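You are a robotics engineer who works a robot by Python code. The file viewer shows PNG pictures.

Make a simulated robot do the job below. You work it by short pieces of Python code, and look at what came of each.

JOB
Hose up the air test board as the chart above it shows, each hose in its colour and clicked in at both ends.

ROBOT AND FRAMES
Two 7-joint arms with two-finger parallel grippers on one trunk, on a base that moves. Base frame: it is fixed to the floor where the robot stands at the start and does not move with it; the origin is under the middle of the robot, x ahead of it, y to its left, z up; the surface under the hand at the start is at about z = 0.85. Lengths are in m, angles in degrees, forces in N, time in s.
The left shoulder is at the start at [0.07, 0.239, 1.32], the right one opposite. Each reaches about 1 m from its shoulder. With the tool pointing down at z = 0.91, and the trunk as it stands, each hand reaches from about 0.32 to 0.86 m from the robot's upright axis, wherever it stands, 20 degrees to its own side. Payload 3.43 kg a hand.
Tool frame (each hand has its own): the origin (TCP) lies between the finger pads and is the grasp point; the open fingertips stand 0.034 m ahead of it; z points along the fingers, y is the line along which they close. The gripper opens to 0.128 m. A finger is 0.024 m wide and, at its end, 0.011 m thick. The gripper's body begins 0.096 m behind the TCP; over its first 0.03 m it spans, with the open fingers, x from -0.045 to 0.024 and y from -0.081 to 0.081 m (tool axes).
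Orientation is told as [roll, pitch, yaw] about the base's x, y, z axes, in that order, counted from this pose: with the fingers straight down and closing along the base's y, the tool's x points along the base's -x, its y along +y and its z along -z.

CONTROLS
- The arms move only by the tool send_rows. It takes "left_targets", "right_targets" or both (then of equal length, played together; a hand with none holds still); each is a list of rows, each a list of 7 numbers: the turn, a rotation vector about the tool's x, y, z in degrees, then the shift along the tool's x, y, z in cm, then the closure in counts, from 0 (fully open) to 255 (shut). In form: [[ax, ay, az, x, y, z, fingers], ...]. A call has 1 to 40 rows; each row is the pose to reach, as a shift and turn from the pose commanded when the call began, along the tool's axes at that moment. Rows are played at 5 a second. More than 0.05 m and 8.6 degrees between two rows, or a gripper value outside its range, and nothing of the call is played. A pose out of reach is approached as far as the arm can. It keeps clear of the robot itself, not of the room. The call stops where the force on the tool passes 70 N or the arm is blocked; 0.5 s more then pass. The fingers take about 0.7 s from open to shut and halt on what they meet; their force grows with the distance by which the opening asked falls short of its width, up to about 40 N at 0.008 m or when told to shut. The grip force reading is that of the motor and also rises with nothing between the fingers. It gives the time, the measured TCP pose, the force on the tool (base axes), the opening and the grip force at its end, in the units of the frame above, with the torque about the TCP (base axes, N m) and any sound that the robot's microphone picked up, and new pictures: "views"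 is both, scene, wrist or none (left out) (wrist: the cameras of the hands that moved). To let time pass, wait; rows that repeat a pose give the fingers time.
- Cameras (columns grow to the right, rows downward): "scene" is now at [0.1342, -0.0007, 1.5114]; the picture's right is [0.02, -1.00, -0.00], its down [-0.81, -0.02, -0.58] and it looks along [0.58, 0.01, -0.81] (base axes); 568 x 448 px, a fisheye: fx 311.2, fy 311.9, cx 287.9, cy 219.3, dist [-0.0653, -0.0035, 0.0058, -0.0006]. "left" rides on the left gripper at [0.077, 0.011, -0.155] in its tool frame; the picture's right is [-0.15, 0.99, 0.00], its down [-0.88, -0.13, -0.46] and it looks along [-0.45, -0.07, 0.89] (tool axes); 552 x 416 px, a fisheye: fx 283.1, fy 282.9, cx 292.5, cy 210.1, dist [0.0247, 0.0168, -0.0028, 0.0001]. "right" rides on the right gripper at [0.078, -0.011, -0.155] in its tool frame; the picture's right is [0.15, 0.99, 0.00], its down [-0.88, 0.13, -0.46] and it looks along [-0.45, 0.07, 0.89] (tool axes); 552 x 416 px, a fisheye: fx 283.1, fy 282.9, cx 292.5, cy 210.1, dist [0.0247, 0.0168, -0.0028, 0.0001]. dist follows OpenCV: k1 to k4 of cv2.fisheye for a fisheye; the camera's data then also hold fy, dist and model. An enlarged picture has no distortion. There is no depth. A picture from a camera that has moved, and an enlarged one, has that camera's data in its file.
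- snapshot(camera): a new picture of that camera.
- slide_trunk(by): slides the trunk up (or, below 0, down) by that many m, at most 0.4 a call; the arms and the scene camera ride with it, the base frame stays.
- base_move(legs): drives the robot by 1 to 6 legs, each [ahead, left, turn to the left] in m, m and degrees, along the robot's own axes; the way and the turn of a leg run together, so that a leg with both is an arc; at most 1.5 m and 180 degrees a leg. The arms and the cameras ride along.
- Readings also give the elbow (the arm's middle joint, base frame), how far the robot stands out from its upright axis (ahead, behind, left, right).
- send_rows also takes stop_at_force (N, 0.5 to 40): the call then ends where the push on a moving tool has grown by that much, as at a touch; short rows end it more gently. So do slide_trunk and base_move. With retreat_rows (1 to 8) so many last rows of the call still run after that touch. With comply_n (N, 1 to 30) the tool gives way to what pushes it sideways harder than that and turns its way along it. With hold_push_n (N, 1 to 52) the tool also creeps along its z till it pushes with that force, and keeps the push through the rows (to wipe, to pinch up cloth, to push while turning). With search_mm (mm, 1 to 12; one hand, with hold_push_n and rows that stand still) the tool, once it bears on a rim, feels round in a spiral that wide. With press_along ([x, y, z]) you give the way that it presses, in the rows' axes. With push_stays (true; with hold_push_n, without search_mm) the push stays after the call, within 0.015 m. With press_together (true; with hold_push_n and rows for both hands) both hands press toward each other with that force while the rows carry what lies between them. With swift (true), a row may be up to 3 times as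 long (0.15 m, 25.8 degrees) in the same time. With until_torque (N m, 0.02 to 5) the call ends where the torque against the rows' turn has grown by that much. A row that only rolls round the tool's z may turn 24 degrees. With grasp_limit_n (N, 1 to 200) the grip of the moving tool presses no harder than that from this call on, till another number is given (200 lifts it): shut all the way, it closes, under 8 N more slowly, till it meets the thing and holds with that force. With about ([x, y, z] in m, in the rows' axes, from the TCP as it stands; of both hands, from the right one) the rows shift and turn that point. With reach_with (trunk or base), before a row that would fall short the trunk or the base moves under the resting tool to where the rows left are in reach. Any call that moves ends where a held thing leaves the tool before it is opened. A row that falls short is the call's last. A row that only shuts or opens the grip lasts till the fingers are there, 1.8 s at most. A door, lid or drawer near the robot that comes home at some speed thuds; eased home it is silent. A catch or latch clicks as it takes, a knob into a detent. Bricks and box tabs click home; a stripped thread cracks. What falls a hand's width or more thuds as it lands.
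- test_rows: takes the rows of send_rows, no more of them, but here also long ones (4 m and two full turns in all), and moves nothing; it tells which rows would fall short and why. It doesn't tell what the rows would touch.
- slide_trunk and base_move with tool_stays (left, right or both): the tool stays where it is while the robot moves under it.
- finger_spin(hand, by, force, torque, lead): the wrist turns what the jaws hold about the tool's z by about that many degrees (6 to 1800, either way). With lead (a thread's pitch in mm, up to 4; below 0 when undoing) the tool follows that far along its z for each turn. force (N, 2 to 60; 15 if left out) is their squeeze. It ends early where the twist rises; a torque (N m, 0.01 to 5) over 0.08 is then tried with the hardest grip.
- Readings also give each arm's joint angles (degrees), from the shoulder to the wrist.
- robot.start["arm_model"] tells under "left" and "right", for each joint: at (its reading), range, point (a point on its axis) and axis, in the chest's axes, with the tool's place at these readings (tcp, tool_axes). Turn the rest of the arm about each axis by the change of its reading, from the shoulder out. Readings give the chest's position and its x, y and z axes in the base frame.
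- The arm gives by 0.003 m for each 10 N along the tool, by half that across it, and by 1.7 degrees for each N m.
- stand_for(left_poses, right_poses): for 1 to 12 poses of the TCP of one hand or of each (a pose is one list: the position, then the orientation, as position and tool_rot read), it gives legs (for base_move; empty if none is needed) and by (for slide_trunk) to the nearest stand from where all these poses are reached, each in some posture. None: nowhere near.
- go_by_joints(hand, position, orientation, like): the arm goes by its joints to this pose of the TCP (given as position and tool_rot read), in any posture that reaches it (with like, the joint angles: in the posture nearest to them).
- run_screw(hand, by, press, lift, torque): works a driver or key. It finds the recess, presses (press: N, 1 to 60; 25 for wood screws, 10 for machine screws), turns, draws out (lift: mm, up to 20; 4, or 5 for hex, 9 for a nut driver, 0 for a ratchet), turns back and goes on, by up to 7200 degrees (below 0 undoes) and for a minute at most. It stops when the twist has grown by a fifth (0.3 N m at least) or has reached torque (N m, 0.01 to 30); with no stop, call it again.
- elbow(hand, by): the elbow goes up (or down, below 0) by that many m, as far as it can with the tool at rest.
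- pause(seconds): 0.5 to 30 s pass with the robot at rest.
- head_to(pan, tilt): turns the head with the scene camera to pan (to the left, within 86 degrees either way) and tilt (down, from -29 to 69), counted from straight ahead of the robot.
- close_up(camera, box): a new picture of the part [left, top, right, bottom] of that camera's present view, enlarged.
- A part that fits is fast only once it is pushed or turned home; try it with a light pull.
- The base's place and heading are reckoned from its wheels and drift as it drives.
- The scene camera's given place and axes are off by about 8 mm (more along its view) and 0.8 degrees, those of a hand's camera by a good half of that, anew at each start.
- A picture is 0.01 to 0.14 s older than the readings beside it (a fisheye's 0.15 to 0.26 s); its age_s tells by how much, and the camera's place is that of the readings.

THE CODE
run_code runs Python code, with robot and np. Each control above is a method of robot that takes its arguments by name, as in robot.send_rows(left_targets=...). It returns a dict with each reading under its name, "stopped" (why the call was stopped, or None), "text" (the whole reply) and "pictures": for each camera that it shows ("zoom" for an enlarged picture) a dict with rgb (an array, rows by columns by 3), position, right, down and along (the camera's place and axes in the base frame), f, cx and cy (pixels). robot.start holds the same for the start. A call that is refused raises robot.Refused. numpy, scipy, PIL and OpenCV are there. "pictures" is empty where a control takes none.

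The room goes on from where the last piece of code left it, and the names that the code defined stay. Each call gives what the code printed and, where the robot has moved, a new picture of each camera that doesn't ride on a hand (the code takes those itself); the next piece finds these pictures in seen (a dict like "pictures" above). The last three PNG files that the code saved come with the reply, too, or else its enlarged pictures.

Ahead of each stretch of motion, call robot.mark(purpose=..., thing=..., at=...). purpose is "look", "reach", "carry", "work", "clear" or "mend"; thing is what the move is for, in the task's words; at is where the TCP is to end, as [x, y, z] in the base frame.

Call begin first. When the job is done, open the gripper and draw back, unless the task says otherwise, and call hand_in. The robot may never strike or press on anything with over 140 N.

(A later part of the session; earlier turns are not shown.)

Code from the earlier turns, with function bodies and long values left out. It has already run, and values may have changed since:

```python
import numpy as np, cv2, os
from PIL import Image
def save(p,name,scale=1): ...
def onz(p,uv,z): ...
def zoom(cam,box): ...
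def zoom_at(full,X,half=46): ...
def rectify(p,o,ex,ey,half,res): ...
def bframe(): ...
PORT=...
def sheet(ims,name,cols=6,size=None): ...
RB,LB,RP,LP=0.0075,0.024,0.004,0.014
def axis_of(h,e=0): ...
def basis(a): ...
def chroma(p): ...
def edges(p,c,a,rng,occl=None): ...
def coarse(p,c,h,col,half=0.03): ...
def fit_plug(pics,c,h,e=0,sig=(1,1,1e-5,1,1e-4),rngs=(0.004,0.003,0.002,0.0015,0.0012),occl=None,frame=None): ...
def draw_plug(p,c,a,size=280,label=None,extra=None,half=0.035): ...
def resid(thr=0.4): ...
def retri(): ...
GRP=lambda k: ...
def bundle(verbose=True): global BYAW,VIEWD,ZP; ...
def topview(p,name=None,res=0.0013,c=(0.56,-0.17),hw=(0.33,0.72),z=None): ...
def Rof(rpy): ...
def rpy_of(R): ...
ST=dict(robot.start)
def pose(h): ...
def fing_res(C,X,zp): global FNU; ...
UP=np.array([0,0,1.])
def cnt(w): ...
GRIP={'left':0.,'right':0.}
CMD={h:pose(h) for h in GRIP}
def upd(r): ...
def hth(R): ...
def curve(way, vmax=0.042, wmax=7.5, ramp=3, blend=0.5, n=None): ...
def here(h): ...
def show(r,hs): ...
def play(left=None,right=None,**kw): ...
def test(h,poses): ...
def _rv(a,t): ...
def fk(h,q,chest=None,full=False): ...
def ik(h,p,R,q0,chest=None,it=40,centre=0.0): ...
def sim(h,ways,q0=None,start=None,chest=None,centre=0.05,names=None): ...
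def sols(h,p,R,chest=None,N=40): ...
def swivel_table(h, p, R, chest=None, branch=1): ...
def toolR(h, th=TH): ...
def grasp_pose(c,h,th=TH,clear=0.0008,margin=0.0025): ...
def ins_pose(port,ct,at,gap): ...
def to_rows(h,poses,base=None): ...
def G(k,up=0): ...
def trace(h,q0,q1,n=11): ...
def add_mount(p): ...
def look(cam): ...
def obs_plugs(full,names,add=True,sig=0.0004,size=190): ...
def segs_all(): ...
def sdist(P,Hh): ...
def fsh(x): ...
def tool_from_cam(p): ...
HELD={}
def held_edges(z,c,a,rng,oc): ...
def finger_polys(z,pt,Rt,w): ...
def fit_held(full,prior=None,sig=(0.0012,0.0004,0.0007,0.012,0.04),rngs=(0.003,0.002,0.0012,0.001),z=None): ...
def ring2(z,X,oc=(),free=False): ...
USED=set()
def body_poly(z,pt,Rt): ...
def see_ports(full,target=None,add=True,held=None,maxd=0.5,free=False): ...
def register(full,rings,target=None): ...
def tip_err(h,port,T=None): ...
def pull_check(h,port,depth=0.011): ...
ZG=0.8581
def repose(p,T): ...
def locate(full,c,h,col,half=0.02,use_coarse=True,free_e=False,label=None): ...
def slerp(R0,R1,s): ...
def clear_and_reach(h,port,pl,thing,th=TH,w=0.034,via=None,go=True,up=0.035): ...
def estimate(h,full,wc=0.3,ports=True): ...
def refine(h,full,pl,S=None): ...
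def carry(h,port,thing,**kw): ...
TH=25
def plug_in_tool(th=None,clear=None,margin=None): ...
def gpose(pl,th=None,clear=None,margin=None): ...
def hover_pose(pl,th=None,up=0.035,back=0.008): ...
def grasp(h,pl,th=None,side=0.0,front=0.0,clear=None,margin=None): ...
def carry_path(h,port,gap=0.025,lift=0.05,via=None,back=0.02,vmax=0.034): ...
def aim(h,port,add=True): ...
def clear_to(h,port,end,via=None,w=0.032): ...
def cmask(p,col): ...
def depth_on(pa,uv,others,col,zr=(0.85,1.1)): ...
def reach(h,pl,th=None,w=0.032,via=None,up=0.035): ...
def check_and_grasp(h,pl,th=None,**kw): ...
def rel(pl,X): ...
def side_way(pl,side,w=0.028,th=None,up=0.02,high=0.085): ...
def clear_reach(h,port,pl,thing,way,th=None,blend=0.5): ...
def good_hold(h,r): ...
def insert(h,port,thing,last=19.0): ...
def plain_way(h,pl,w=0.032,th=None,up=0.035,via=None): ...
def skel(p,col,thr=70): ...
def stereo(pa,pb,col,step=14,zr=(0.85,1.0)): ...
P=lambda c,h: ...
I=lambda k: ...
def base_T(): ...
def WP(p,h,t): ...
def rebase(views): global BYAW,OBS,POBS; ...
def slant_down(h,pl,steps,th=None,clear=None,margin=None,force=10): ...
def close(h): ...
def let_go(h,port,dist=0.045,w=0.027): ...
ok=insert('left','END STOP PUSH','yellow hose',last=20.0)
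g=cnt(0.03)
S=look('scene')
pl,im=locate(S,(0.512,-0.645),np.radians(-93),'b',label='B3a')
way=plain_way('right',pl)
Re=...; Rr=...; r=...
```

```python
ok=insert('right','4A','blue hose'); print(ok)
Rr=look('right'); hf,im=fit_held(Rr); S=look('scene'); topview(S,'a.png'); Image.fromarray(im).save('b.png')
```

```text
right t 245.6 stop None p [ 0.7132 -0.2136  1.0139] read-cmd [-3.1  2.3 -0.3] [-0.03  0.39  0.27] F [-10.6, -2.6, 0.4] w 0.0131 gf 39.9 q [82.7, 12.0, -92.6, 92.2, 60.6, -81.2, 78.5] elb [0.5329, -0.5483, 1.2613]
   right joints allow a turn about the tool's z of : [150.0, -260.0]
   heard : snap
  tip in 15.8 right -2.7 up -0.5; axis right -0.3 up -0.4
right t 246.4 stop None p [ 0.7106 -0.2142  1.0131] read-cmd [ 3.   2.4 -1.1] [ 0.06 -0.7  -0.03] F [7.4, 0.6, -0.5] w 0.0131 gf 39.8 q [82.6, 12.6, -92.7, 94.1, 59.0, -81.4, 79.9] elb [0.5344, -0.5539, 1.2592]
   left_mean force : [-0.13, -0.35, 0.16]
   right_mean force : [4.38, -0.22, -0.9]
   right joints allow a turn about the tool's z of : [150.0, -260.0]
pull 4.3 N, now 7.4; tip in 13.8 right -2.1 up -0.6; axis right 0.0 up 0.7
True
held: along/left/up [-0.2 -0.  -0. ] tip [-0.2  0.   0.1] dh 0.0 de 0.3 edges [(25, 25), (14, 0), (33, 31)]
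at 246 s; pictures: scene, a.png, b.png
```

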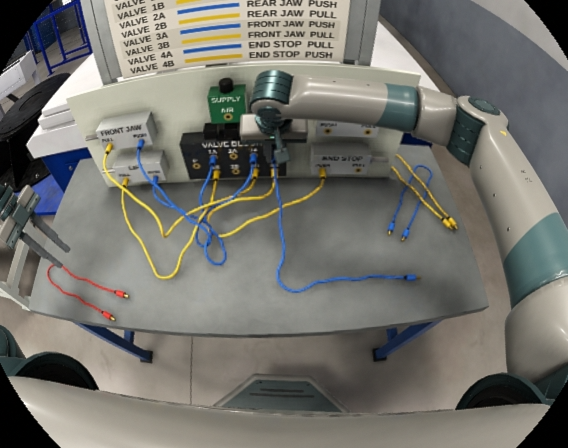

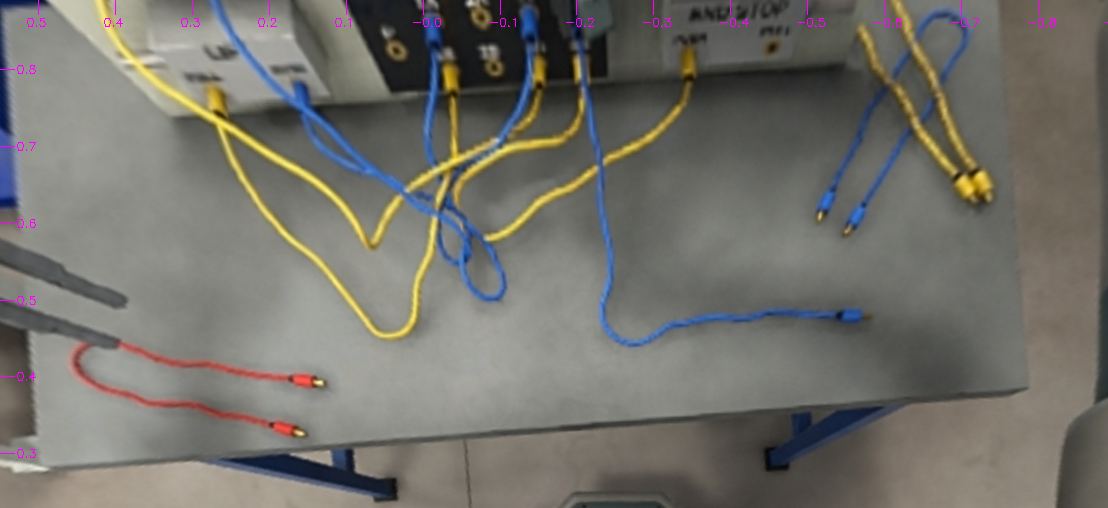

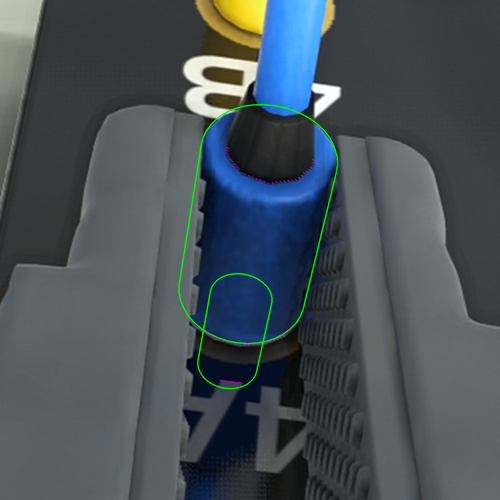

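```python
pl,im=locate(S,(0.478,-0.555),np.radians(-92),'b',label='B3b',half=0.03)
ph,Rh=hover_pose(pl); g=cnt(0.032)
r=clear_reach('right','4A',pl,'blue hose of 4A, second plug',plain_way('right',pl,via=[(np.array([0.57,-0.38,1.07]),slerp(CMD['right'][1],Rh,.45),g)]))
if r and not r['stopped']:
    r=check_and_grasp('right',pl); os.replace('a.png','c.png')
    if good_hold('right',r):
        pe,Re=ins_pose(PORT['END STOP PULL'],*HELD['right'],0.025); R0_=CMD['right'][1]
        r=carry('right','END STOP PULL','blue hose',lift=0.05,via=[(np.array([0.57,-0.49,0.975]),slerp(R0_,Re,.5),255)])
        if r and not r['stopped']: Rr,o=aim('right','END STOP PULL')
```

```text
scene B3b [ 0.477  -0.5544  0.8581] h -92.1 e -0.0 116 114
17 every row is in reach
right t 248.1 stop None p [ 0.7092 -0.2146  1.0136] read-cmd [ 1.6  2.  -0.6] [ 0.06 -0.7   0.07] F [-0.3, 0.4, 1.2] w 0.0274 gf 0.0 q [82.5, 12.5, -92.7, 93.8, 59.1, -81.3, 79.7] elb [0.5344, -0.5539, 1.2592]
   left_mean force : [-0.07, 0.27, 0.31]
   right_mean force : [0.39, 0.48, -0.17]
   right joints allow a turn about the tool's z of : [150.0, -260.0]
right t 252.0 stop None p [ 0.4788 -0.5307  0.9194] read-cmd [ 1.   0.5 -2.4] [0.21 0.36 0.01] F [-0.1, 0.4, 0.3] w 0.0309 gf 0.1 q [59.1, 43.2, -83.9, 125.8, 60.0, -115.1, 172.7] elb [0.4012, -0.7616, 1.1477]
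   right joints allow a turn about the tool's z of : [0.0, -360.0]
  cam-cmd [-0.3  0.1 -1.4] read-cmd [ 1.   0.5 -2.4]
right  [ 0.4761 -0.5545  0.8581] h -92.7 e -0.0 82 78
  hand vs scene: along 0.1 left -0.9 dh -0.6
right t 253.8 stop None p [ 0.4758 -0.5385  0.8868] read-cmd [-0.9  0.7  0. ] [ 0.1  -0.09 -0.07] F [0.0, -0.7, 0.9] w 0.0129 gf 40.0 q [56.2, 43.8, -85.4, 123.4, 55.5, -112.1, 171.3] elb [0.3903, -0.7635, 1.1309]
   left_mean force : [0.0, 0.02, -0.05]
   right_mean force : [0.23, -0.09, -0.04]
   right joints allow a turn about the tool's z of : [0.0, -360.0]
held: along/left/up [-0.3 -0.2 -0. ] tip [-0.3 -0.2  0.4] dh -0.1 de 0.9 edges [(26, 26), (31, 31), (33, 30)]
18 every row is in reach
right t 258.0 stop None p [ 0.6825 -0.4336  0.962 ] read-cmd [-0.2  3.6  0.2] [-0.17 -0.1  -0.06] F [0.7, 0.3, -0.4] w 0.0129 gf 40.3 q [80.2, 40.8, -98.4, 111.1, 53.6, -70.9, 73.8] elb [0.4514, -0.7489, 1.2526]
   right joints allow a turn about the tool's z of : [180.0, -270.0]
held: along/left/up [ 0.1 -0.  -0.1] tip [ 0.1 -0.   0.3] dh 0.0 de 0.9 edges [(26, 26), (30, 22), (33, 30)]
   END STOP PULL right -1.5 up 0.1 n 66 
  view shift [-1.  -0.2 -0. ] [ 0.01 -0.09  0.01] res {'END STOP PULL': 0.03}
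  true-cmd [-1.4 -0.   1.8] [-0.3  -0.12 -0.01]
  tip in -26.2 right 0.1 up 2.2; axis right -0.0 up 1.0
at 258 s; pictures: scene, c.png, a.png
```

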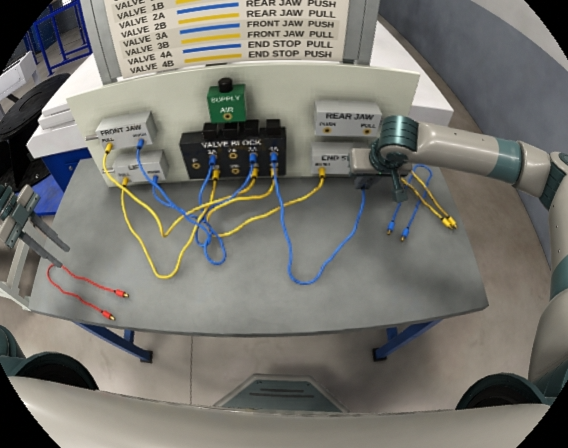

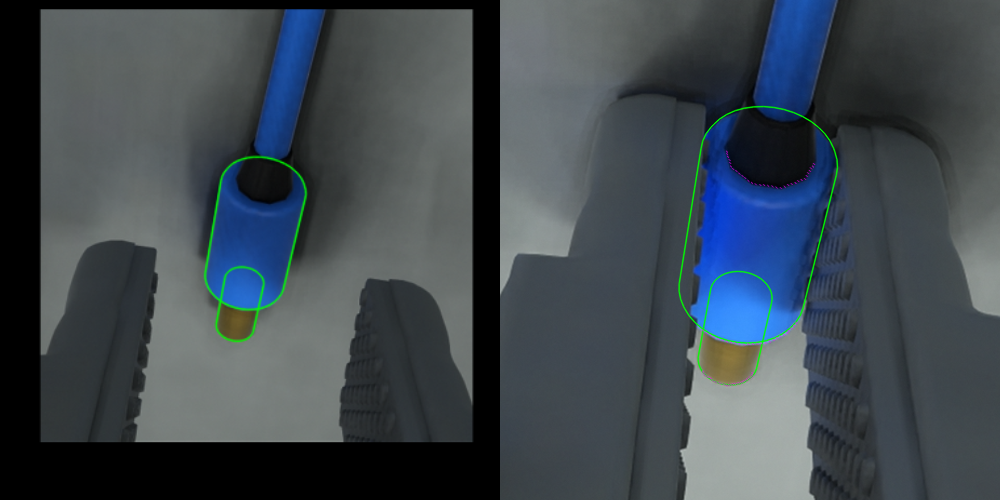

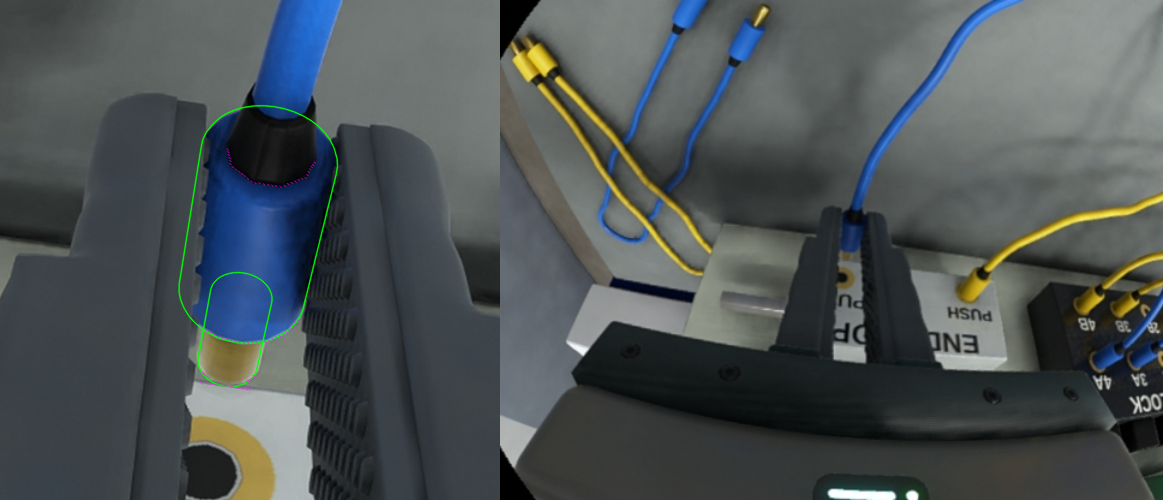

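```python
ok=insert('right','END STOP PULL','blue hose'); print(ok)
S=look('scene'); Rr=look('right'); 
zs=zoom('scene',[420,190,480,250]); zr=zoom('right',[0,15,70,85]); save(zs,'a.png',1.4); save(zr,'b.png',1.4); save(zoom('right',[10,10,230,240]),'c.png',1.5)
```

```text
right t 261.1 stop None p [ 0.7211 -0.432   0.962 ] read-cmd [-5.7  1.7 -0.1] [0.14 0.55 0.02] F [-13.3, -0.6, 2.6] w 0.0129 gf 40.3 q [81.3, 37.6, -98.2, 101.7, 59.1, -68.1, 67.4] elb [0.4688, -0.7308, 1.2543]
   right joints allow a turn about the tool's z of : [180.0, -260.0]
   heard : snap
  tip in 13.1 right -2.2 up -0.5; axis right -0.0 up -0.5
right t 261.9 stop None p [ 0.7206 -0.432   0.9615] read-cmd [ 2.5  2.4 -0.6] [ 0.03 -0.37 -0.06] F [3.9, 0.3, -1.2] w 0.0129 gf 39.9 q [81.1, 38.1, -98.1, 103.2, 57.5, -68.4, 68.7] elb [0.463, -0.7307, 1.2552]
   left_mean force : [0.0, 0.45, 0.29]
   right_mean force : [0.7, 0.23, 0.84]
   right joints allow a turn about the tool's z of : [180.0, -260.0]
pull 0.7 N, now 3.9; tip in 13.1 right -2.1 up -0.3; axis right 0.1 up 0.4
True
at 262 s; pictures: scene, a.png, b.png, c.png
```

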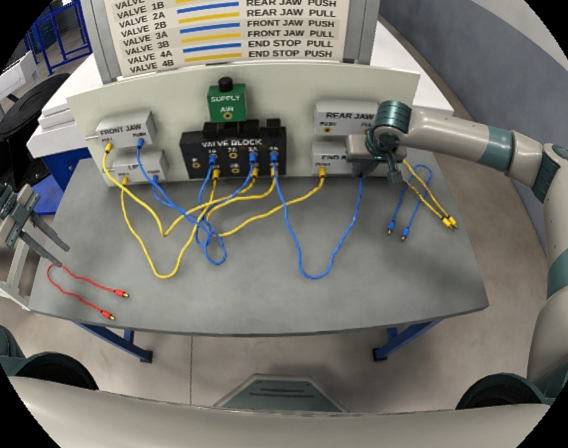

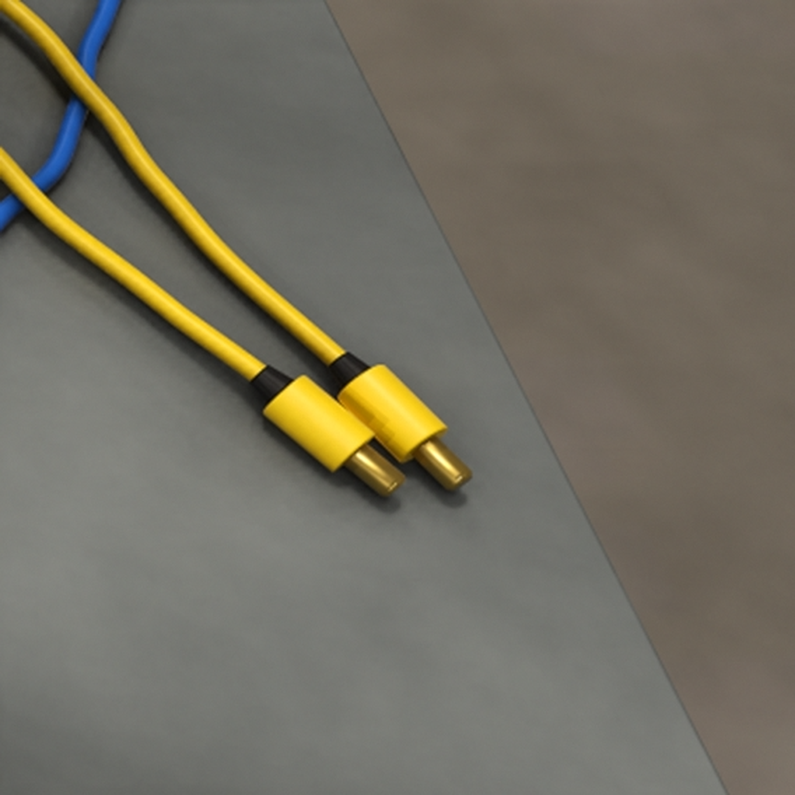

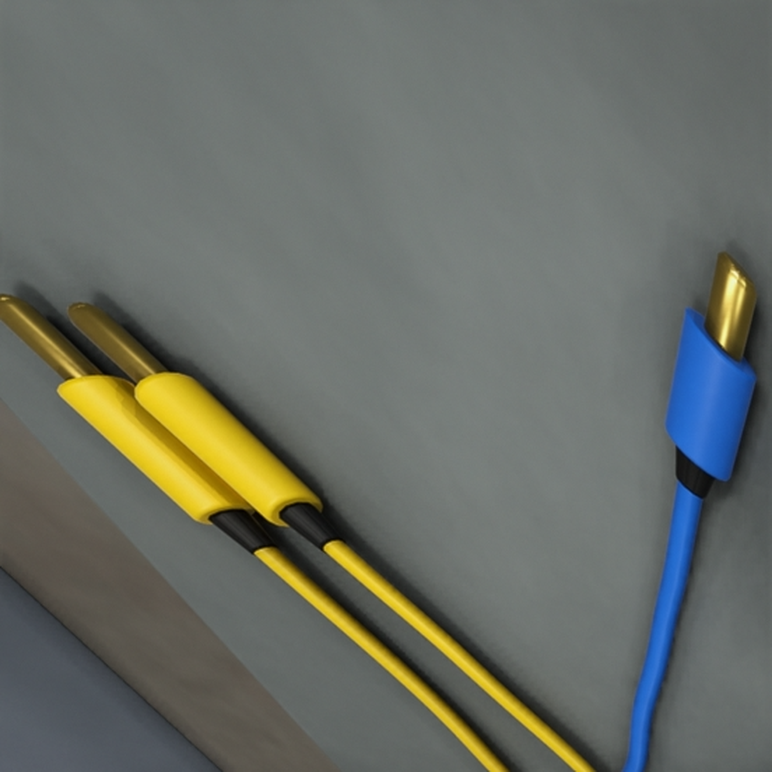

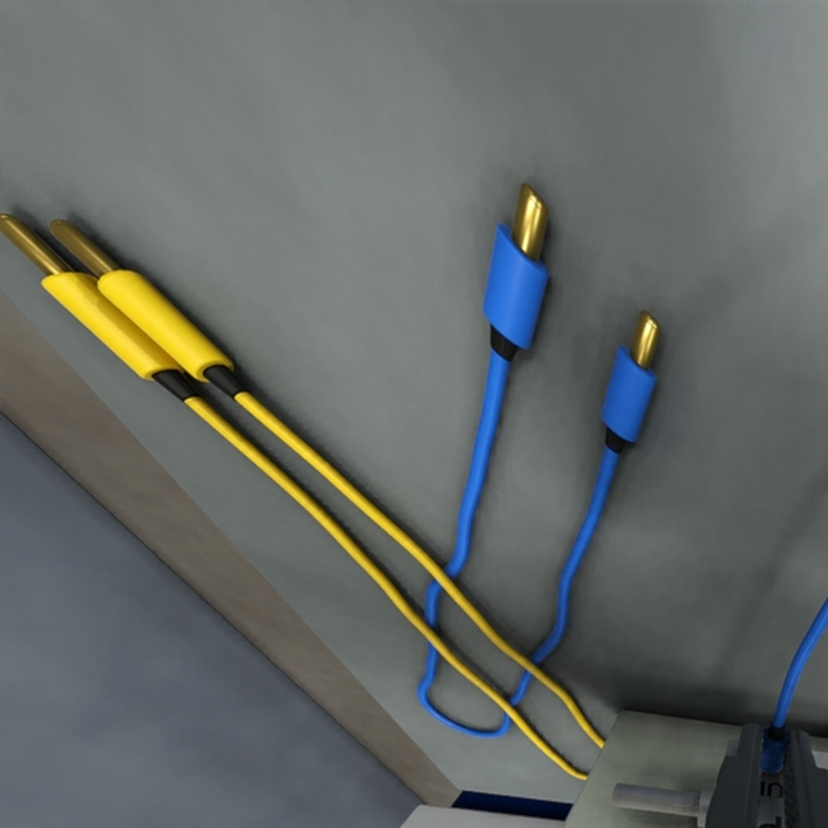

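```python
def from_px(z,cu,tu,k=1.4):
    c=onz(z,np.array(cu)/k,ZG); t=onz(z,np.array(tu)/k,ZG); return c,np.arctan2(*(t-c)[1::-1])
ca,ha=from_px(zs,(318,424),(395,487)); cb,hb=from_px(zs,(392,413),(462,481))
ya=fit_plug([zs],ca,ha,rngs=(0.0015,0.0012,0.001)); yb=fit_plug([zs],cb,hb,rngs=(0.0015,0.0012,0.001))
for q in(ya,yb): q['col']='y'; print(q['c'],np.degrees(q['h']),q['n'],q['good'])
print([rel(ya,yb['c']+yb['a']*s) for s in(-.02,-.012,0,.012)])
m=cmask(S,'y'); zz=zoom('scene',[395,160,470,235]); im,N=rectify(zz,ya['c']-ya['a']*0.04-UP*0.002,-basis(ya['a'])[0],-ya['a'],0.09,0.00025); im=im.copy()
for t in range(-8,9): cv2.line(im,(N+40*t,0),(N+40*t,12),(255,0,255),1); cv2.line(im,(0,N+40*t),(12,N+40*t),(255,0,255),1)
cv2.line(im,(N,0),(N,2*N),(255,0,255),1); Image.fromarray(im).save('a.png')
first,w1=let_go('right','END STOP PULL'); g=cnt(0.03)
def HP(c,h,up,th=None): p,R=gpose(dict(c=np.array([c[0],c[1],ZG]),h=np.radians(h)),th); return (p+UP*up,R,g)
W=[w1,HP((.62,-.53),45,.17),HP((.61,-.62),110,.15),HP((.65,-.67),175,.10),HP((.68,-.672),207,.04),HP((.68,-.672),207,0),HP((.64,-.68),207,0),HP((.64,-.68),217,0)]
print(test('right',W)); sim('right',W,centre=0.05)
```

```text
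[ 0.6434 -0.7015  0.8581] -143.96421019429062 116 101
[ 0.6477 -0.7231  0.8581] -151.8348465816753 115 106
[array([-11.,  23.,   0.]), array([-3., 22.,  0.]), array([ 9., 20.,  0.]), array([21., 18.,  0.])]
right hand would fall short: row 5, 6, 7, 8 (row 5: joint 7 at its end (1 is at the shoulder); short by 0.028 m and 14.0 degrees; another posture of the arm reaches the last pose; with reach_with the robot looks for a place from which the rows are in reach)
0 [ 82.  41. -94. 110.  60. -74.  69.] err 0.000 0.0 elbow [ 0.46 -0.75  1.26]
1 [ 81.  66. -85. 120.  80. -64.  11.] err 0.000 0.0 elbow [ 0.32 -0.87  1.28]
2 [ 73.  62. -74.  90. 107. -87. -83.] err 0.000 0.0 elbow [ 0.34 -0.85  1.25]
3 [  77.   44.  -83.   63.   93. -107. -154.] err 0.000 0.0 elbow [ 0.44 -0.76  1.24]
4 [  78.   36.  -95.   58.   86. -100. -172.] err 0.000 12.2 elbow [ 0.47 -0.71  1.23]
5 [  75.   34.  -97.   54.   87.  -95. -172.] err 0.000 13.9 elbow [ 0.47 -0.7   1.21]
6 [  75.   40.  -98.   66.   87.  -95. -172.] err 0.000 7.6 elbow [ 0.45 -0.74  1.22]
7 [  78.   41. -103.   70.   86.  -92. -172.] err 0.000 13.1 elbow [ 0.45 -0.74  1.23]
at 262 s; pictures: scene, a.png
```

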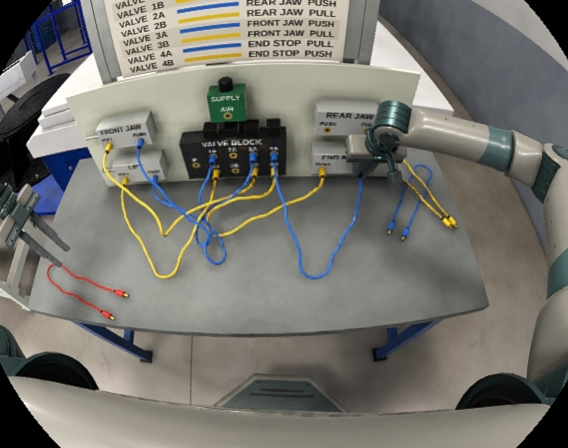

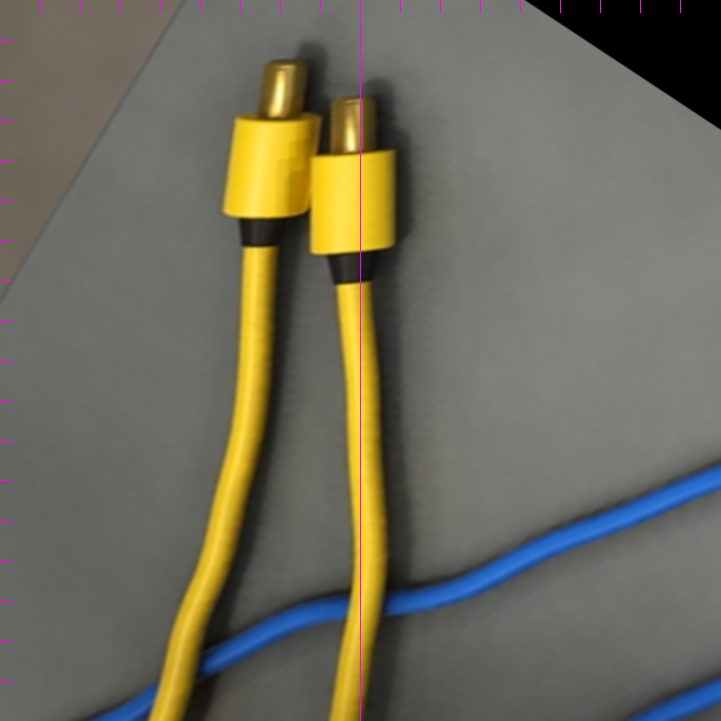

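```python
pre=[w1,HP((.62,-.53),45,.17),HP((.61,-.62),110,.15),HP((.64,-.68),170,.10)]
for th in(25,20):
    for hd in(195,200,205): print(th,hd,test('right',pre+[HP((.655,-.695),hd,.03,th),HP((.643,-.70),hd,0,th)])[:150])
for dx,dy in((0,-.1),(0,-.15),(0.04,-.12)):
    ch=np.array(ST['chest position'])+[dx,dy,0]; print(dx,dy)
    q=np.array([75,45,-85,70,90,-95,-160.])
    for nm,w in(('Y4a 210',HP((.65,-.698),210,0)),('Y4a 216',HP((.65,-.698),216,0))):
        q,ep,er,P=ik('right',w[0],w[1],q,ch,it=60,centre=0.1); print('  ',nm,np.round(q),round(ep,3),round(er,1))
    q,ep,er,P=ik('right',*I('2B')[:2],[74,-1,-91,80,50,-82,80],ch,it=60,centre=0.1); print('   2B',np.round(q),round(ep,3),round(er,1))
print(test('right',[w1,HP((.60,-.53),-35,.17),HP((.62,-.64),-100,.12),HP((.655,-.695),-144,.03),HP((.643,-.70),-144,0)]))
```

```text
25 195 right hand would fall short: row 5, 6 (row 5: joint 7 at its end (1 is at the shoulder); short by 0.01 m and 4.0 degrees; another posture of the arm r
25 200 right hand would fall short: row 5, 6 (row 5: joint 7 at its end (1 is at the shoulder); short by 0.018 m and 8.0 degrees; another posture of the arm 
25 205 right hand would fall short: row 5, 6 (row 5: joint 7 at its end (1 is at the shoulder); short by 0.023 m and 11.0 degrees; another posture of the arm
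20 195 right hand would fall short: row 6 (row 6: joint 7 at its end (1 is at the shoulder); short by 0.011 m and 0.0 degrees; another posture of the arm rea
20 200 right hand would fall short: row 5, 6 (row 5: joint 7 at its end (1 is at the shoulder); short by 0.011 m and 5.0 degrees; another posture of the arm 
20 205 right hand would fall short: row 5, 6 (row 5: joint 7 at its end (1 is at the shoulder); short by 0.019 m and 9.0 degrees; another posture of the arm 
0 -0.1
   Y4a 210 [  74.   34.  -95.   68.   86.  -97. -172.] 0.0 2.2
   Y4a 216 [  76.   34.  -99.   70.   86.  -95. -172.] 0.0 5.7
   2B [ 71. -15. -85.  63.  45. -83.  74.] 0.0 0.0
0 -0.15
   Y4a 210 [  74.   30.  -95.   69.   86.  -98. -170.] 0.0 0.0
   Y4a 216 [  75.   30.  -97.   71.   85.  -97. -172.] 0.0 1.3
   2B [ 71. -23. -83.  49.  44. -80.  70.] 0.014 1.0
0.04 -0.12
   Y4a 210 [  74.   37.  -96.   79.   86.  -97. -166.] 0.0 0.0
   Y4a 216 [  75.   37.  -98.   81.   85.  -96. -170.] 0.0 0.0
   2B [ 71. -17. -87.  67.  45. -86.  80.] 0.0 0.0
every row is in reach
at 262 s; pictures: scene
```

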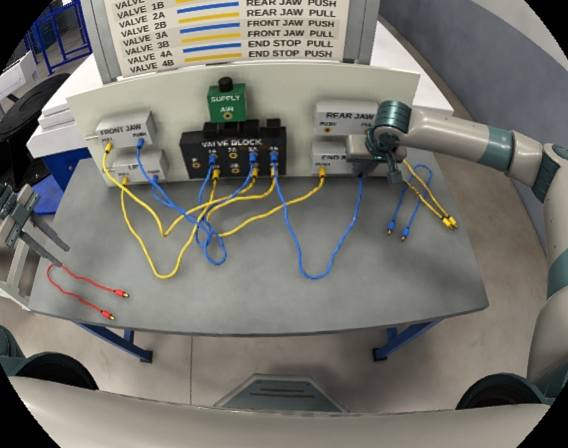

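```python
g=cnt(0.022); ph,Rh=hover_pose(ya,back=0.018)
way=[(*HP((.60,-.53),-35,.17)[:2],g),(*HP((.625,-.645),-100,.11)[:2],g),(ph+UP*0.025,slerp(toolR(np.radians(-100),TH),Rh,.88),g),(ph,Rh,g)]
r=clear_reach('right','END STOP PULL',ya,'last yellow hose, first plug',way)
Rr=look('right'); estimate('right',Rr,ports=False); z=zoom_at(Rr,ya['c'],50)
ya2=fit_plug([z],ya['c'],ya['h'],rngs=(0.003,0.002,0.0012,0.001)); yb2=fit_plug([z],yb['c']+ya2['c']-ya['c'],yb['h'],rngs=(0.002,0.0012,0.001))
print(ya2['c'],np.degrees(ya2['h']),ya2['n'],ya2['good'],rel(ya,ya2['c']),rel(ya2,yb2['c']))
Image.fromarray(draw_plug(z,ya2['c'],ya2['a'],560,half=0.04)).save('a.png')
```

```text
24 every row is in reach
right t 262.8 stop None p [ 0.7189 -0.4325  0.961 ] read-cmd [ 0.8  1.9 -1.1] [ 0.03 -0.37 -0.06] F [0.3, -0.5, -0.6] w 0.0271 gf 0.0 q [81.1, 38.2, -98.1, 103.5, 57.4, -68.5, 68.9] elb [0.4634, -0.7319, 1.2541]
   left_mean force : [0.01, -0.13, 0.09]
   right_mean force : [1.08, 0.18, -0.56]
   right joints allow a turn about the tool's z of : [180.0, -260.0]
right t 268.2 stop None p [ 0.6725 -0.6805  0.9198] read-cmd [ 2.2  1.4 -2. ] [ 0.37 -0.35  0.22] F [0.2, 0.3, 0.3] w 0.0222 gf 0.2 q [72.1, 40.6, -85.4, 67.5, 76.5, -102.4, 171.3] elb [0.4418, -0.7483, 1.2081]
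   right joints allow a turn about the tool's z of : [0.0, -340.0]
  cam-cmd [ 1.1  1.7 -0.9] read-cmd [ 2.2  1.4 -2. ]
[ 0.6408 -0.7012  0.8581] -141.29279871506927 78 66 [ 2. -2. -0.] [10. 20. -0.]
at 268 s; pictures: scene, a.png
```

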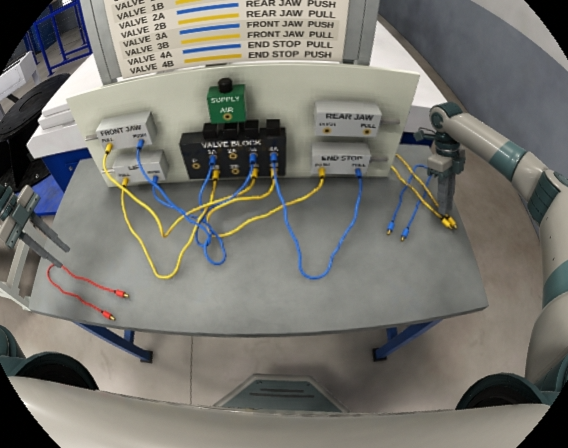

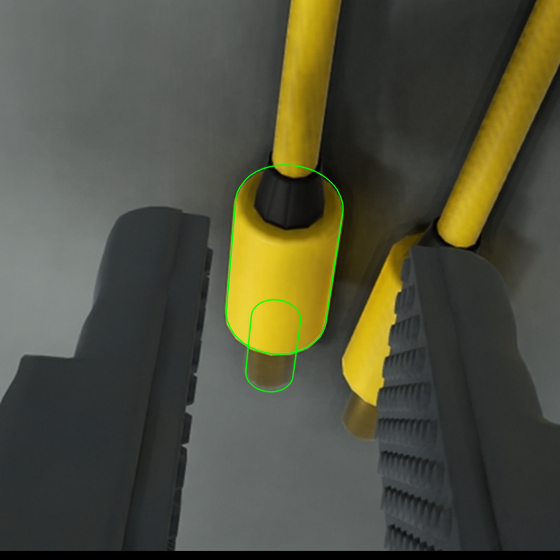

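```python
ya3=fit_plug([z],ya2['c']+UP*0.0005,ya2['h'],sig=(1,1,1e-5,1,0.15),rngs=(0.002,0.0012,0.001)); print(ya3['c'],np.degrees([ya3['h'],ya3['e']]),ya3['n'],ya3['good'],rel(ya,ya3['c'])); im0=draw_plug(z,ya3['c'],ya3['a'],500,half=0.04)
def slant3(h,pl,steps,th=None,clear=None,margin=None,force=10,go=True):
    pg,Rg=gpose(pl,th,clear,margin); a=axis_of(pl['h']); u=basis(a)[0]; g=GRIP[h]
    rows=[(pg+(a*b+u*s+UP*z)*1e-3,Rg,g) for b,s,z in steps]; t=test(h,rows); print(t)
    if 'every' not in t: return None
    r=play(**{h:rows+[rows[-1]]},stop_at_force=force); HELD[h]=plug_in_tool(th,clear,margin); return r
ya3['col']='y'; ya3['h']=np.radians(-142.5); ya3['e']=max(ya3['e'],np.radians(-4))
r=slant3('right',ya3,[(-17,-1,29),(-16.5,-2,23),(-16,-3,17),(-16,-3,11),(-16,-3,6),(-16,-3.3,2),(-16,-7,1.2),(-15.5,-11,1),(-11,-10.5,.7),(-5.5,-10.3,.4),(0,-10.3,0)],clear=-0.0003)
Rr=look('right'); z=zoom_at(Rr,ya3['c'],50); pt,Rt=tool_from_cam(Rr); c=pt+Rt@HELD['right'][0]; a=Rt@HELD['right'][1]
sheet([im0,draw_plug(z,c,a,500,half=0.04)],'a.png',2)
```

```text
[ 0.641  -0.701   0.8586] [-141.3479   -2.5054] 76 76 [ 2. -2.  1.]
every row is in reach
right t 271.1 stop None p [ 0.6459 -0.6825  0.8845] read-cmd [ 0.1  1.8 -2.8] [ 0.19 -0.1   0.26] F [0.2, 0.6, 1.0] w 0.0222 gf 0.1 q [66.4, 44.0, -81.8, 73.8, 73.2, -99.4, 172.7] elb [0.4175, -0.7676, 1.188]
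   right joints allow a turn about the tool's z of : [0.0, -340.0]
at 271 s; pictures: scene, a.png
```

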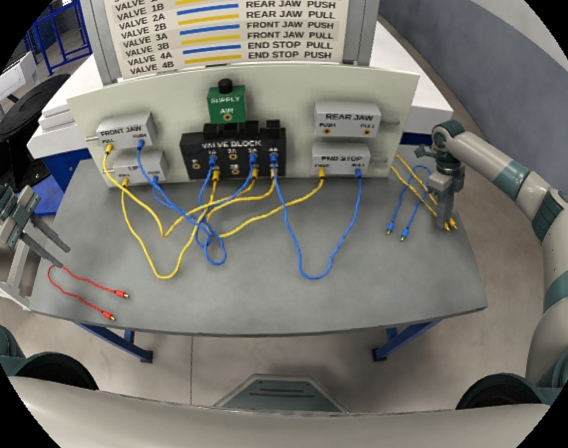

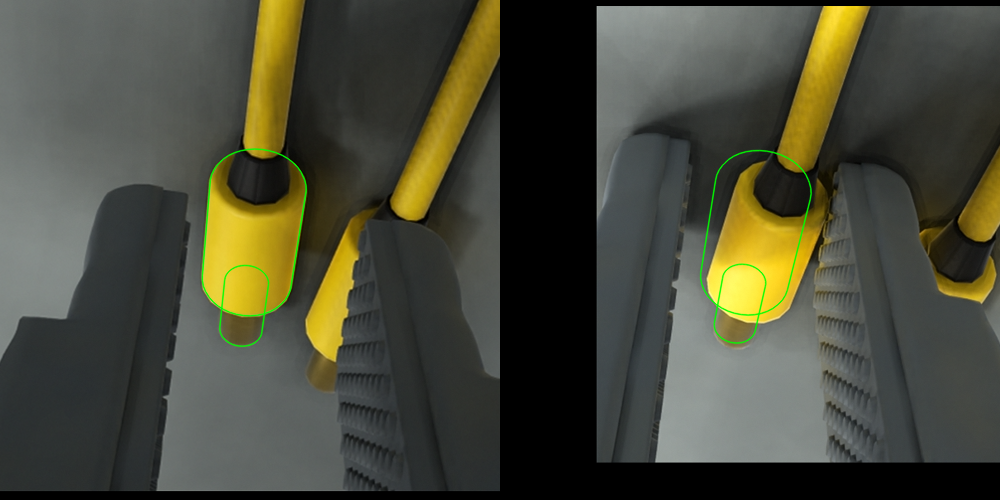

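```python
p,R=CMD['right']; pn=p+axis_of(ya3['h'])*0.001+UP*0.0002
r=play(right=[(pn,R,GRIP['right']),(pn,R,255)]); Rr=look('right'); HELD['right'],im=fit_held(Rr); Image.fromarray(im).save('a.png')
pe,Re=ins_pose(PORT['2B'],*HELD['right'],0.025); n_=bframe()[0]
def WP(p,h,t): return (np.array(p,float),toolR(np.radians(h),t),255)
way=[here('right'),(pn+[-.003,0.003,0.06],R,255),WP((0.61,-0.64,1.12),-120,20),WP((0.57,-0.55,1.20),-80,20),WP((0.56,-0.40,1.19),-40,24),WP((0.59,-0.22,1.12),-5,26),(pe-n_*0.02+UP*0.075,Re,255),(pe-n_*0.003+UP*0.01,Re,255),(pe,Re,255)]
path=curve(way,vmax=0.034,wmax=7,ramp=3,blend=0.6); print(len(path),test('right',path))
S=look('scene'); L=look('left')
for col in 'yb':
    res=stereo(zoom('scene',[195,160,275,230]),zoom_at(L,PORT['2B']-n_*0.08,46),col,step=40,zr=(0.87,1.0))
    X=np.array([x for uv,Xs in res for x in Xs[:1]]); d=X-PORT['2B']; D=np.round(np.c_[-d@n_,d@bframe()[1],d[:,2]]*1e3); print(col,D[(np.abs(D[:,1])<35)&(D[:,0]<140)].tolist())
```

```text
right t 272.4 stop None p [ 0.6459 -0.6832  0.8856] read-cmd [ 0.9  1.7 -1.9] [-0.06  0.08  0.2 ] F [-0.5, -0.8, 2.2] w 0.0135 gf 40.1 q [66.3, 44.1, -81.8, 73.9, 73.1, -99.6, 172.7] elb [0.4178, -0.7665, 1.1881]
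   right joints allow a turn about the tool's z of : [0.0, -340.0]
held: along/left/up [-0.4 -0.1 -0. ] tip [-0.4 -0.2  0.2] dh -0.2 de 0.5 edges [(28, 26), (32, 30), (33, 30)]
34 every row is in reach
y [[64.0, 15.0, -35.0], [57.0, 31.0, -43.0], [72.0, 0.0, -28.0], [99.0, -29.0, -15.0], [82.0, -12.0, -24.0], [41.0, 18.0, -36.0], [24.0, 32.0, -41.0], [78.0, -25.0, -16.0], [-21.0, 2.0, -23.0], [-16.0, -12.0, -16.0]]
b [[46.0, 21.0, -9.0], [28.0, 31.0, -6.0], [67.0, 3.0, -10.0], [82.0, -6.0, -9.0], [96.0, -26.0, -6.0]]
at 272 s; pictures: scene, a.png
```

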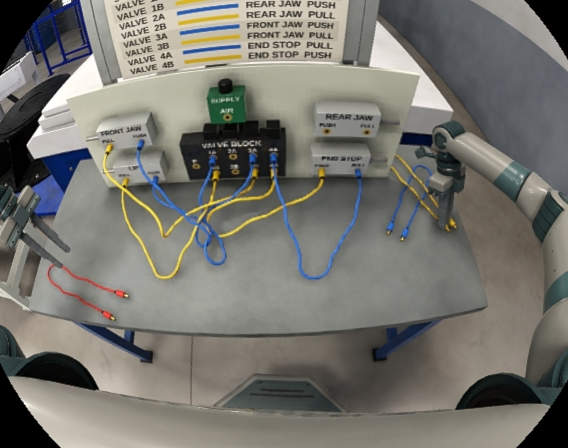

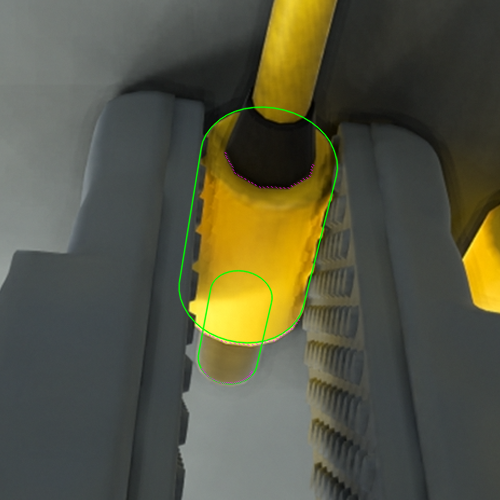

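```python
import inspect
print(len(path), HELD, GRIP, USED)
print(path[0][0], path[-1][0])
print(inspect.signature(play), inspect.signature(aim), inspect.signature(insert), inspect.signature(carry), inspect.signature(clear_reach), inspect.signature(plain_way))
for k,v in PORT.items(): print(k, np.round(v,4))
S=look('scene'); save(S,'a.png',2)
```

```text
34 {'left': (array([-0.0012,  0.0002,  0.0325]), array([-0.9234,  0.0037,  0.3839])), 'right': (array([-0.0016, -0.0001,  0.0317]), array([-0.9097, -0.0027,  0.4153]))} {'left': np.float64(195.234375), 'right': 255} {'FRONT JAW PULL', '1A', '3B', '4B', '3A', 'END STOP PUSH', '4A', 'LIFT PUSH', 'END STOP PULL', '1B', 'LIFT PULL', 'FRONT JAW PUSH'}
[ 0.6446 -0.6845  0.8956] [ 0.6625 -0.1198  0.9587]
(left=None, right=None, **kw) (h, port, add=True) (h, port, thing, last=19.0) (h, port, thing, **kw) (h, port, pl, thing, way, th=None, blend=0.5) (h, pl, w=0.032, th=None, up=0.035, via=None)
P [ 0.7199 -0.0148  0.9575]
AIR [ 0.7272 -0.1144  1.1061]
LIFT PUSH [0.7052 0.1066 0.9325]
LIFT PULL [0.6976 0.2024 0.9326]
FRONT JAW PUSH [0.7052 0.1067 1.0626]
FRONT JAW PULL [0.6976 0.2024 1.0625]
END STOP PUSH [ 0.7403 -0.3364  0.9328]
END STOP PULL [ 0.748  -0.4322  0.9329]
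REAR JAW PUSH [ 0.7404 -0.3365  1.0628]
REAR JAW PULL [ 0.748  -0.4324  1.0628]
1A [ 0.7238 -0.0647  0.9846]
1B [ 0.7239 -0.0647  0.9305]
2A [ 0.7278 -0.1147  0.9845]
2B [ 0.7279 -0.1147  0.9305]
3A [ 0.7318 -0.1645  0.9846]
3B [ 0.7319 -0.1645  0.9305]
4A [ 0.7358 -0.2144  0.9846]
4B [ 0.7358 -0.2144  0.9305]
at 272 s; pictures: a.png
```

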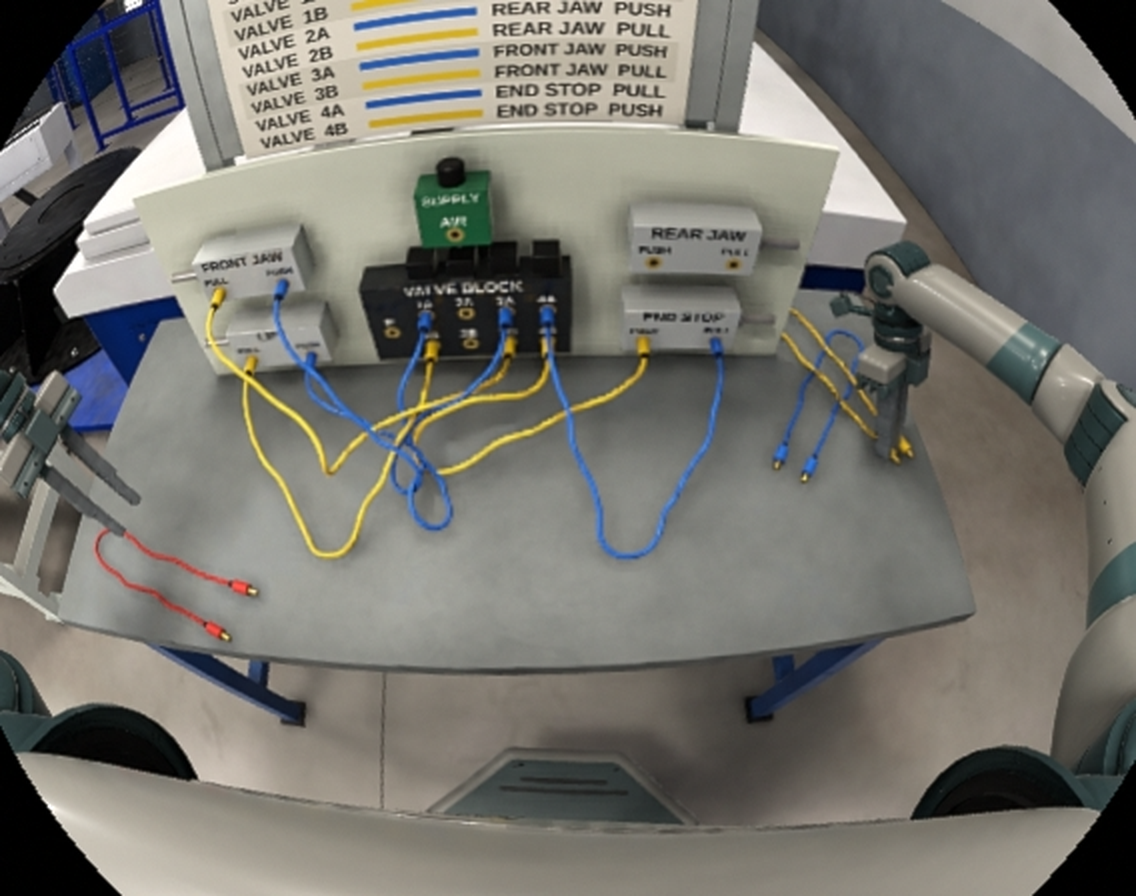

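```python
for p,R,g in path:
    print(np.round(p,3), np.round(R[:,2],2), np.round(R[:,0],2), g)
Z=zoom('scene',[370,130,490,260]); save(Z,'a.png',1)
```

```text
[ 0.645 -0.684  0.896] [-0.3  -0.23 -0.92] [ 0.73  0.56 -0.38] 255.0
[ 0.644 -0.684  0.914] [-0.3  -0.23 -0.92] [ 0.73  0.56 -0.38] 255.0
[ 0.642 -0.682  0.942] [-0.3  -0.23 -0.92] [ 0.73  0.56 -0.38] 255.0
[ 0.637 -0.675  0.974] [-0.28 -0.25 -0.93] [ 0.7   0.61 -0.38] 255.0
[ 0.631 -0.668  1.006] [-0.26 -0.26 -0.93] [ 0.65  0.66 -0.37] 255.0
[ 0.625 -0.66   1.038] [-0.24 -0.27 -0.93] [ 0.61  0.71 -0.36] 255.0
[ 0.619 -0.652  1.07 ] [-0.21 -0.28 -0.94] [ 0.56  0.75 -0.35] 255.0
[ 0.613 -0.644  1.102] [-0.19 -0.29 -0.94] [ 0.5   0.79 -0.35] 255.0
[ 0.606 -0.632  1.127] [-0.15 -0.31 -0.94] [ 0.42  0.84 -0.34] 255.0
[ 0.6   -0.617  1.141] [-0.11 -0.32 -0.94] [ 0.32  0.89 -0.34] 255.0
[ 0.593 -0.601  1.155] [-0.08 -0.33 -0.94] [ 0.21  0.92 -0.34] 255.0
[ 0.586 -0.586  1.168] [-0.03 -0.34 -0.94] [ 0.1   0.93 -0.34] 255.0
[ 0.579 -0.57   1.182] [ 0.01 -0.34 -0.94] [-0.02  0.94 -0.34] 255.0
[ 0.572 -0.555  1.196] [ 0.05 -0.34 -0.94] [-0.13  0.93 -0.34] 255.0
[ 0.569 -0.532  1.199] [ 0.09 -0.34 -0.94] [-0.24  0.91 -0.35] 255.0
[ 0.567 -0.506  1.197] [ 0.14 -0.33 -0.93] [-0.34  0.87 -0.36] 255.0
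[ 0.565 -0.481  1.195] [ 0.18 -0.32 -0.93] [-0.44  0.82 -0.37] 255.0
[ 0.564 -0.455  1.194] [ 0.23 -0.31 -0.92] [-0.53  0.75 -0.38] 255.0
[ 0.562 -0.429  1.192] [ 0.27 -0.29 -0.92] [-0.62  0.68 -0.39] 255.0
[ 0.56  -0.403  1.19 ] [ 0.31 -0.26 -0.91] [-0.69  0.6  -0.41] 255.0
[ 0.565 -0.373  1.179] [ 0.34 -0.23 -0.91] [-0.75  0.52 -0.41] 255.0
[ 0.57  -0.342  1.167] [ 0.37 -0.2  -0.91] [-0.8   0.44 -0.42] 255.0
[ 0.575 -0.311  1.155] [ 0.39 -0.16 -0.91] [-0.84  0.35 -0.42] 255.0
[ 0.58  -0.28   1.143] [ 0.41 -0.12 -0.9 ] [-0.87  0.26 -0.43] 255.0
[ 0.585 -0.249  1.131] [ 0.43 -0.08 -0.9 ] [-0.89  0.17 -0.43] 255.0
[ 0.591 -0.219  1.118] [ 0.44 -0.04 -0.9 ] [-0.9   0.08 -0.44] 255.0
[ 0.603 -0.195  1.098] [ 0.43 -0.02 -0.9 ] [-0.9   0.04 -0.43] 255.0
[ 0.616 -0.172  1.078] [ 0.43 -0.   -0.9 ] [-0.9   0.   -0.43] 255.0
[ 0.628 -0.149  1.058] [ 0.42  0.01 -0.91] [-0.91 -0.03 -0.42] 255.0
[ 0.64  -0.126  1.037] [ 0.42  0.03 -0.91] [-0.91 -0.07 -0.42] 255.0
[ 0.65  -0.121  1.006] [ 0.41  0.03 -0.91] [-0.91 -0.07 -0.42] 255.0
[ 0.657 -0.12   0.98 ] [ 0.41  0.03 -0.91] [-0.91 -0.07 -0.42] 255.0
[ 0.661 -0.12   0.965] [ 0.41  0.03 -0.91] [-0.91 -0.07 -0.42] 255.0
[ 0.662 -0.12   0.959] [ 0.41  0.03 -0.91] [-0.91 -0.07 -0.42] 255.0
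at 272 s; pictures: a.png
```

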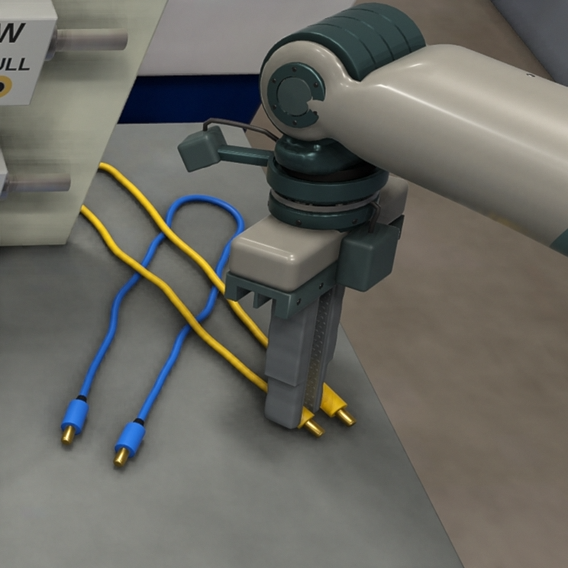

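```python
robot.mark(purpose='carry',thing='yellow hose to 2B',at=ins_pose(PORT['2B'],*HELD['right'],-LP)[0].tolist())
r=play(right=path)
if not r['stopped']: full,o=aim('right','2B')
```

```text
right t 280.3 stop None p [ 0.6622 -0.1164  0.9562] read-cmd [-0.3  3.4 -2.5] [0.17 0.15 0.09] F [-1.3, -0.5, 1.8] w 0.0135 gf 39.6 q [88.1, -1.8, -109.5, 89.0, 62.2, -70.7, 95.6] elb [0.536, -0.4453, 1.2867]
   right joints allow a turn about the tool's z of : [130.0, -280.0]
held: along/left/up [ 0.  -0.   0.1] tip [ 0.  -0.1  0.4] dh -0.2 de 0.7 edges [(28, 28), (33, 31), (33, 31)]
   P right -1.7 up 0.1 n 144 
   2B right -1.3 up -0.2 n 75 
  view shift [-0.9  0.   0.6] [ 0.01 -0.1  -0.03] res {'P': 0.06, '2B': 0.04}
  true-cmd [-0.3  0.2 -0.9] [0.11 0.15 0.08]
  tip in -25.3 right -0.2 up -0.5; axis right 0.1 up 0.6
at 280 s; pictures: scene, a.png
```

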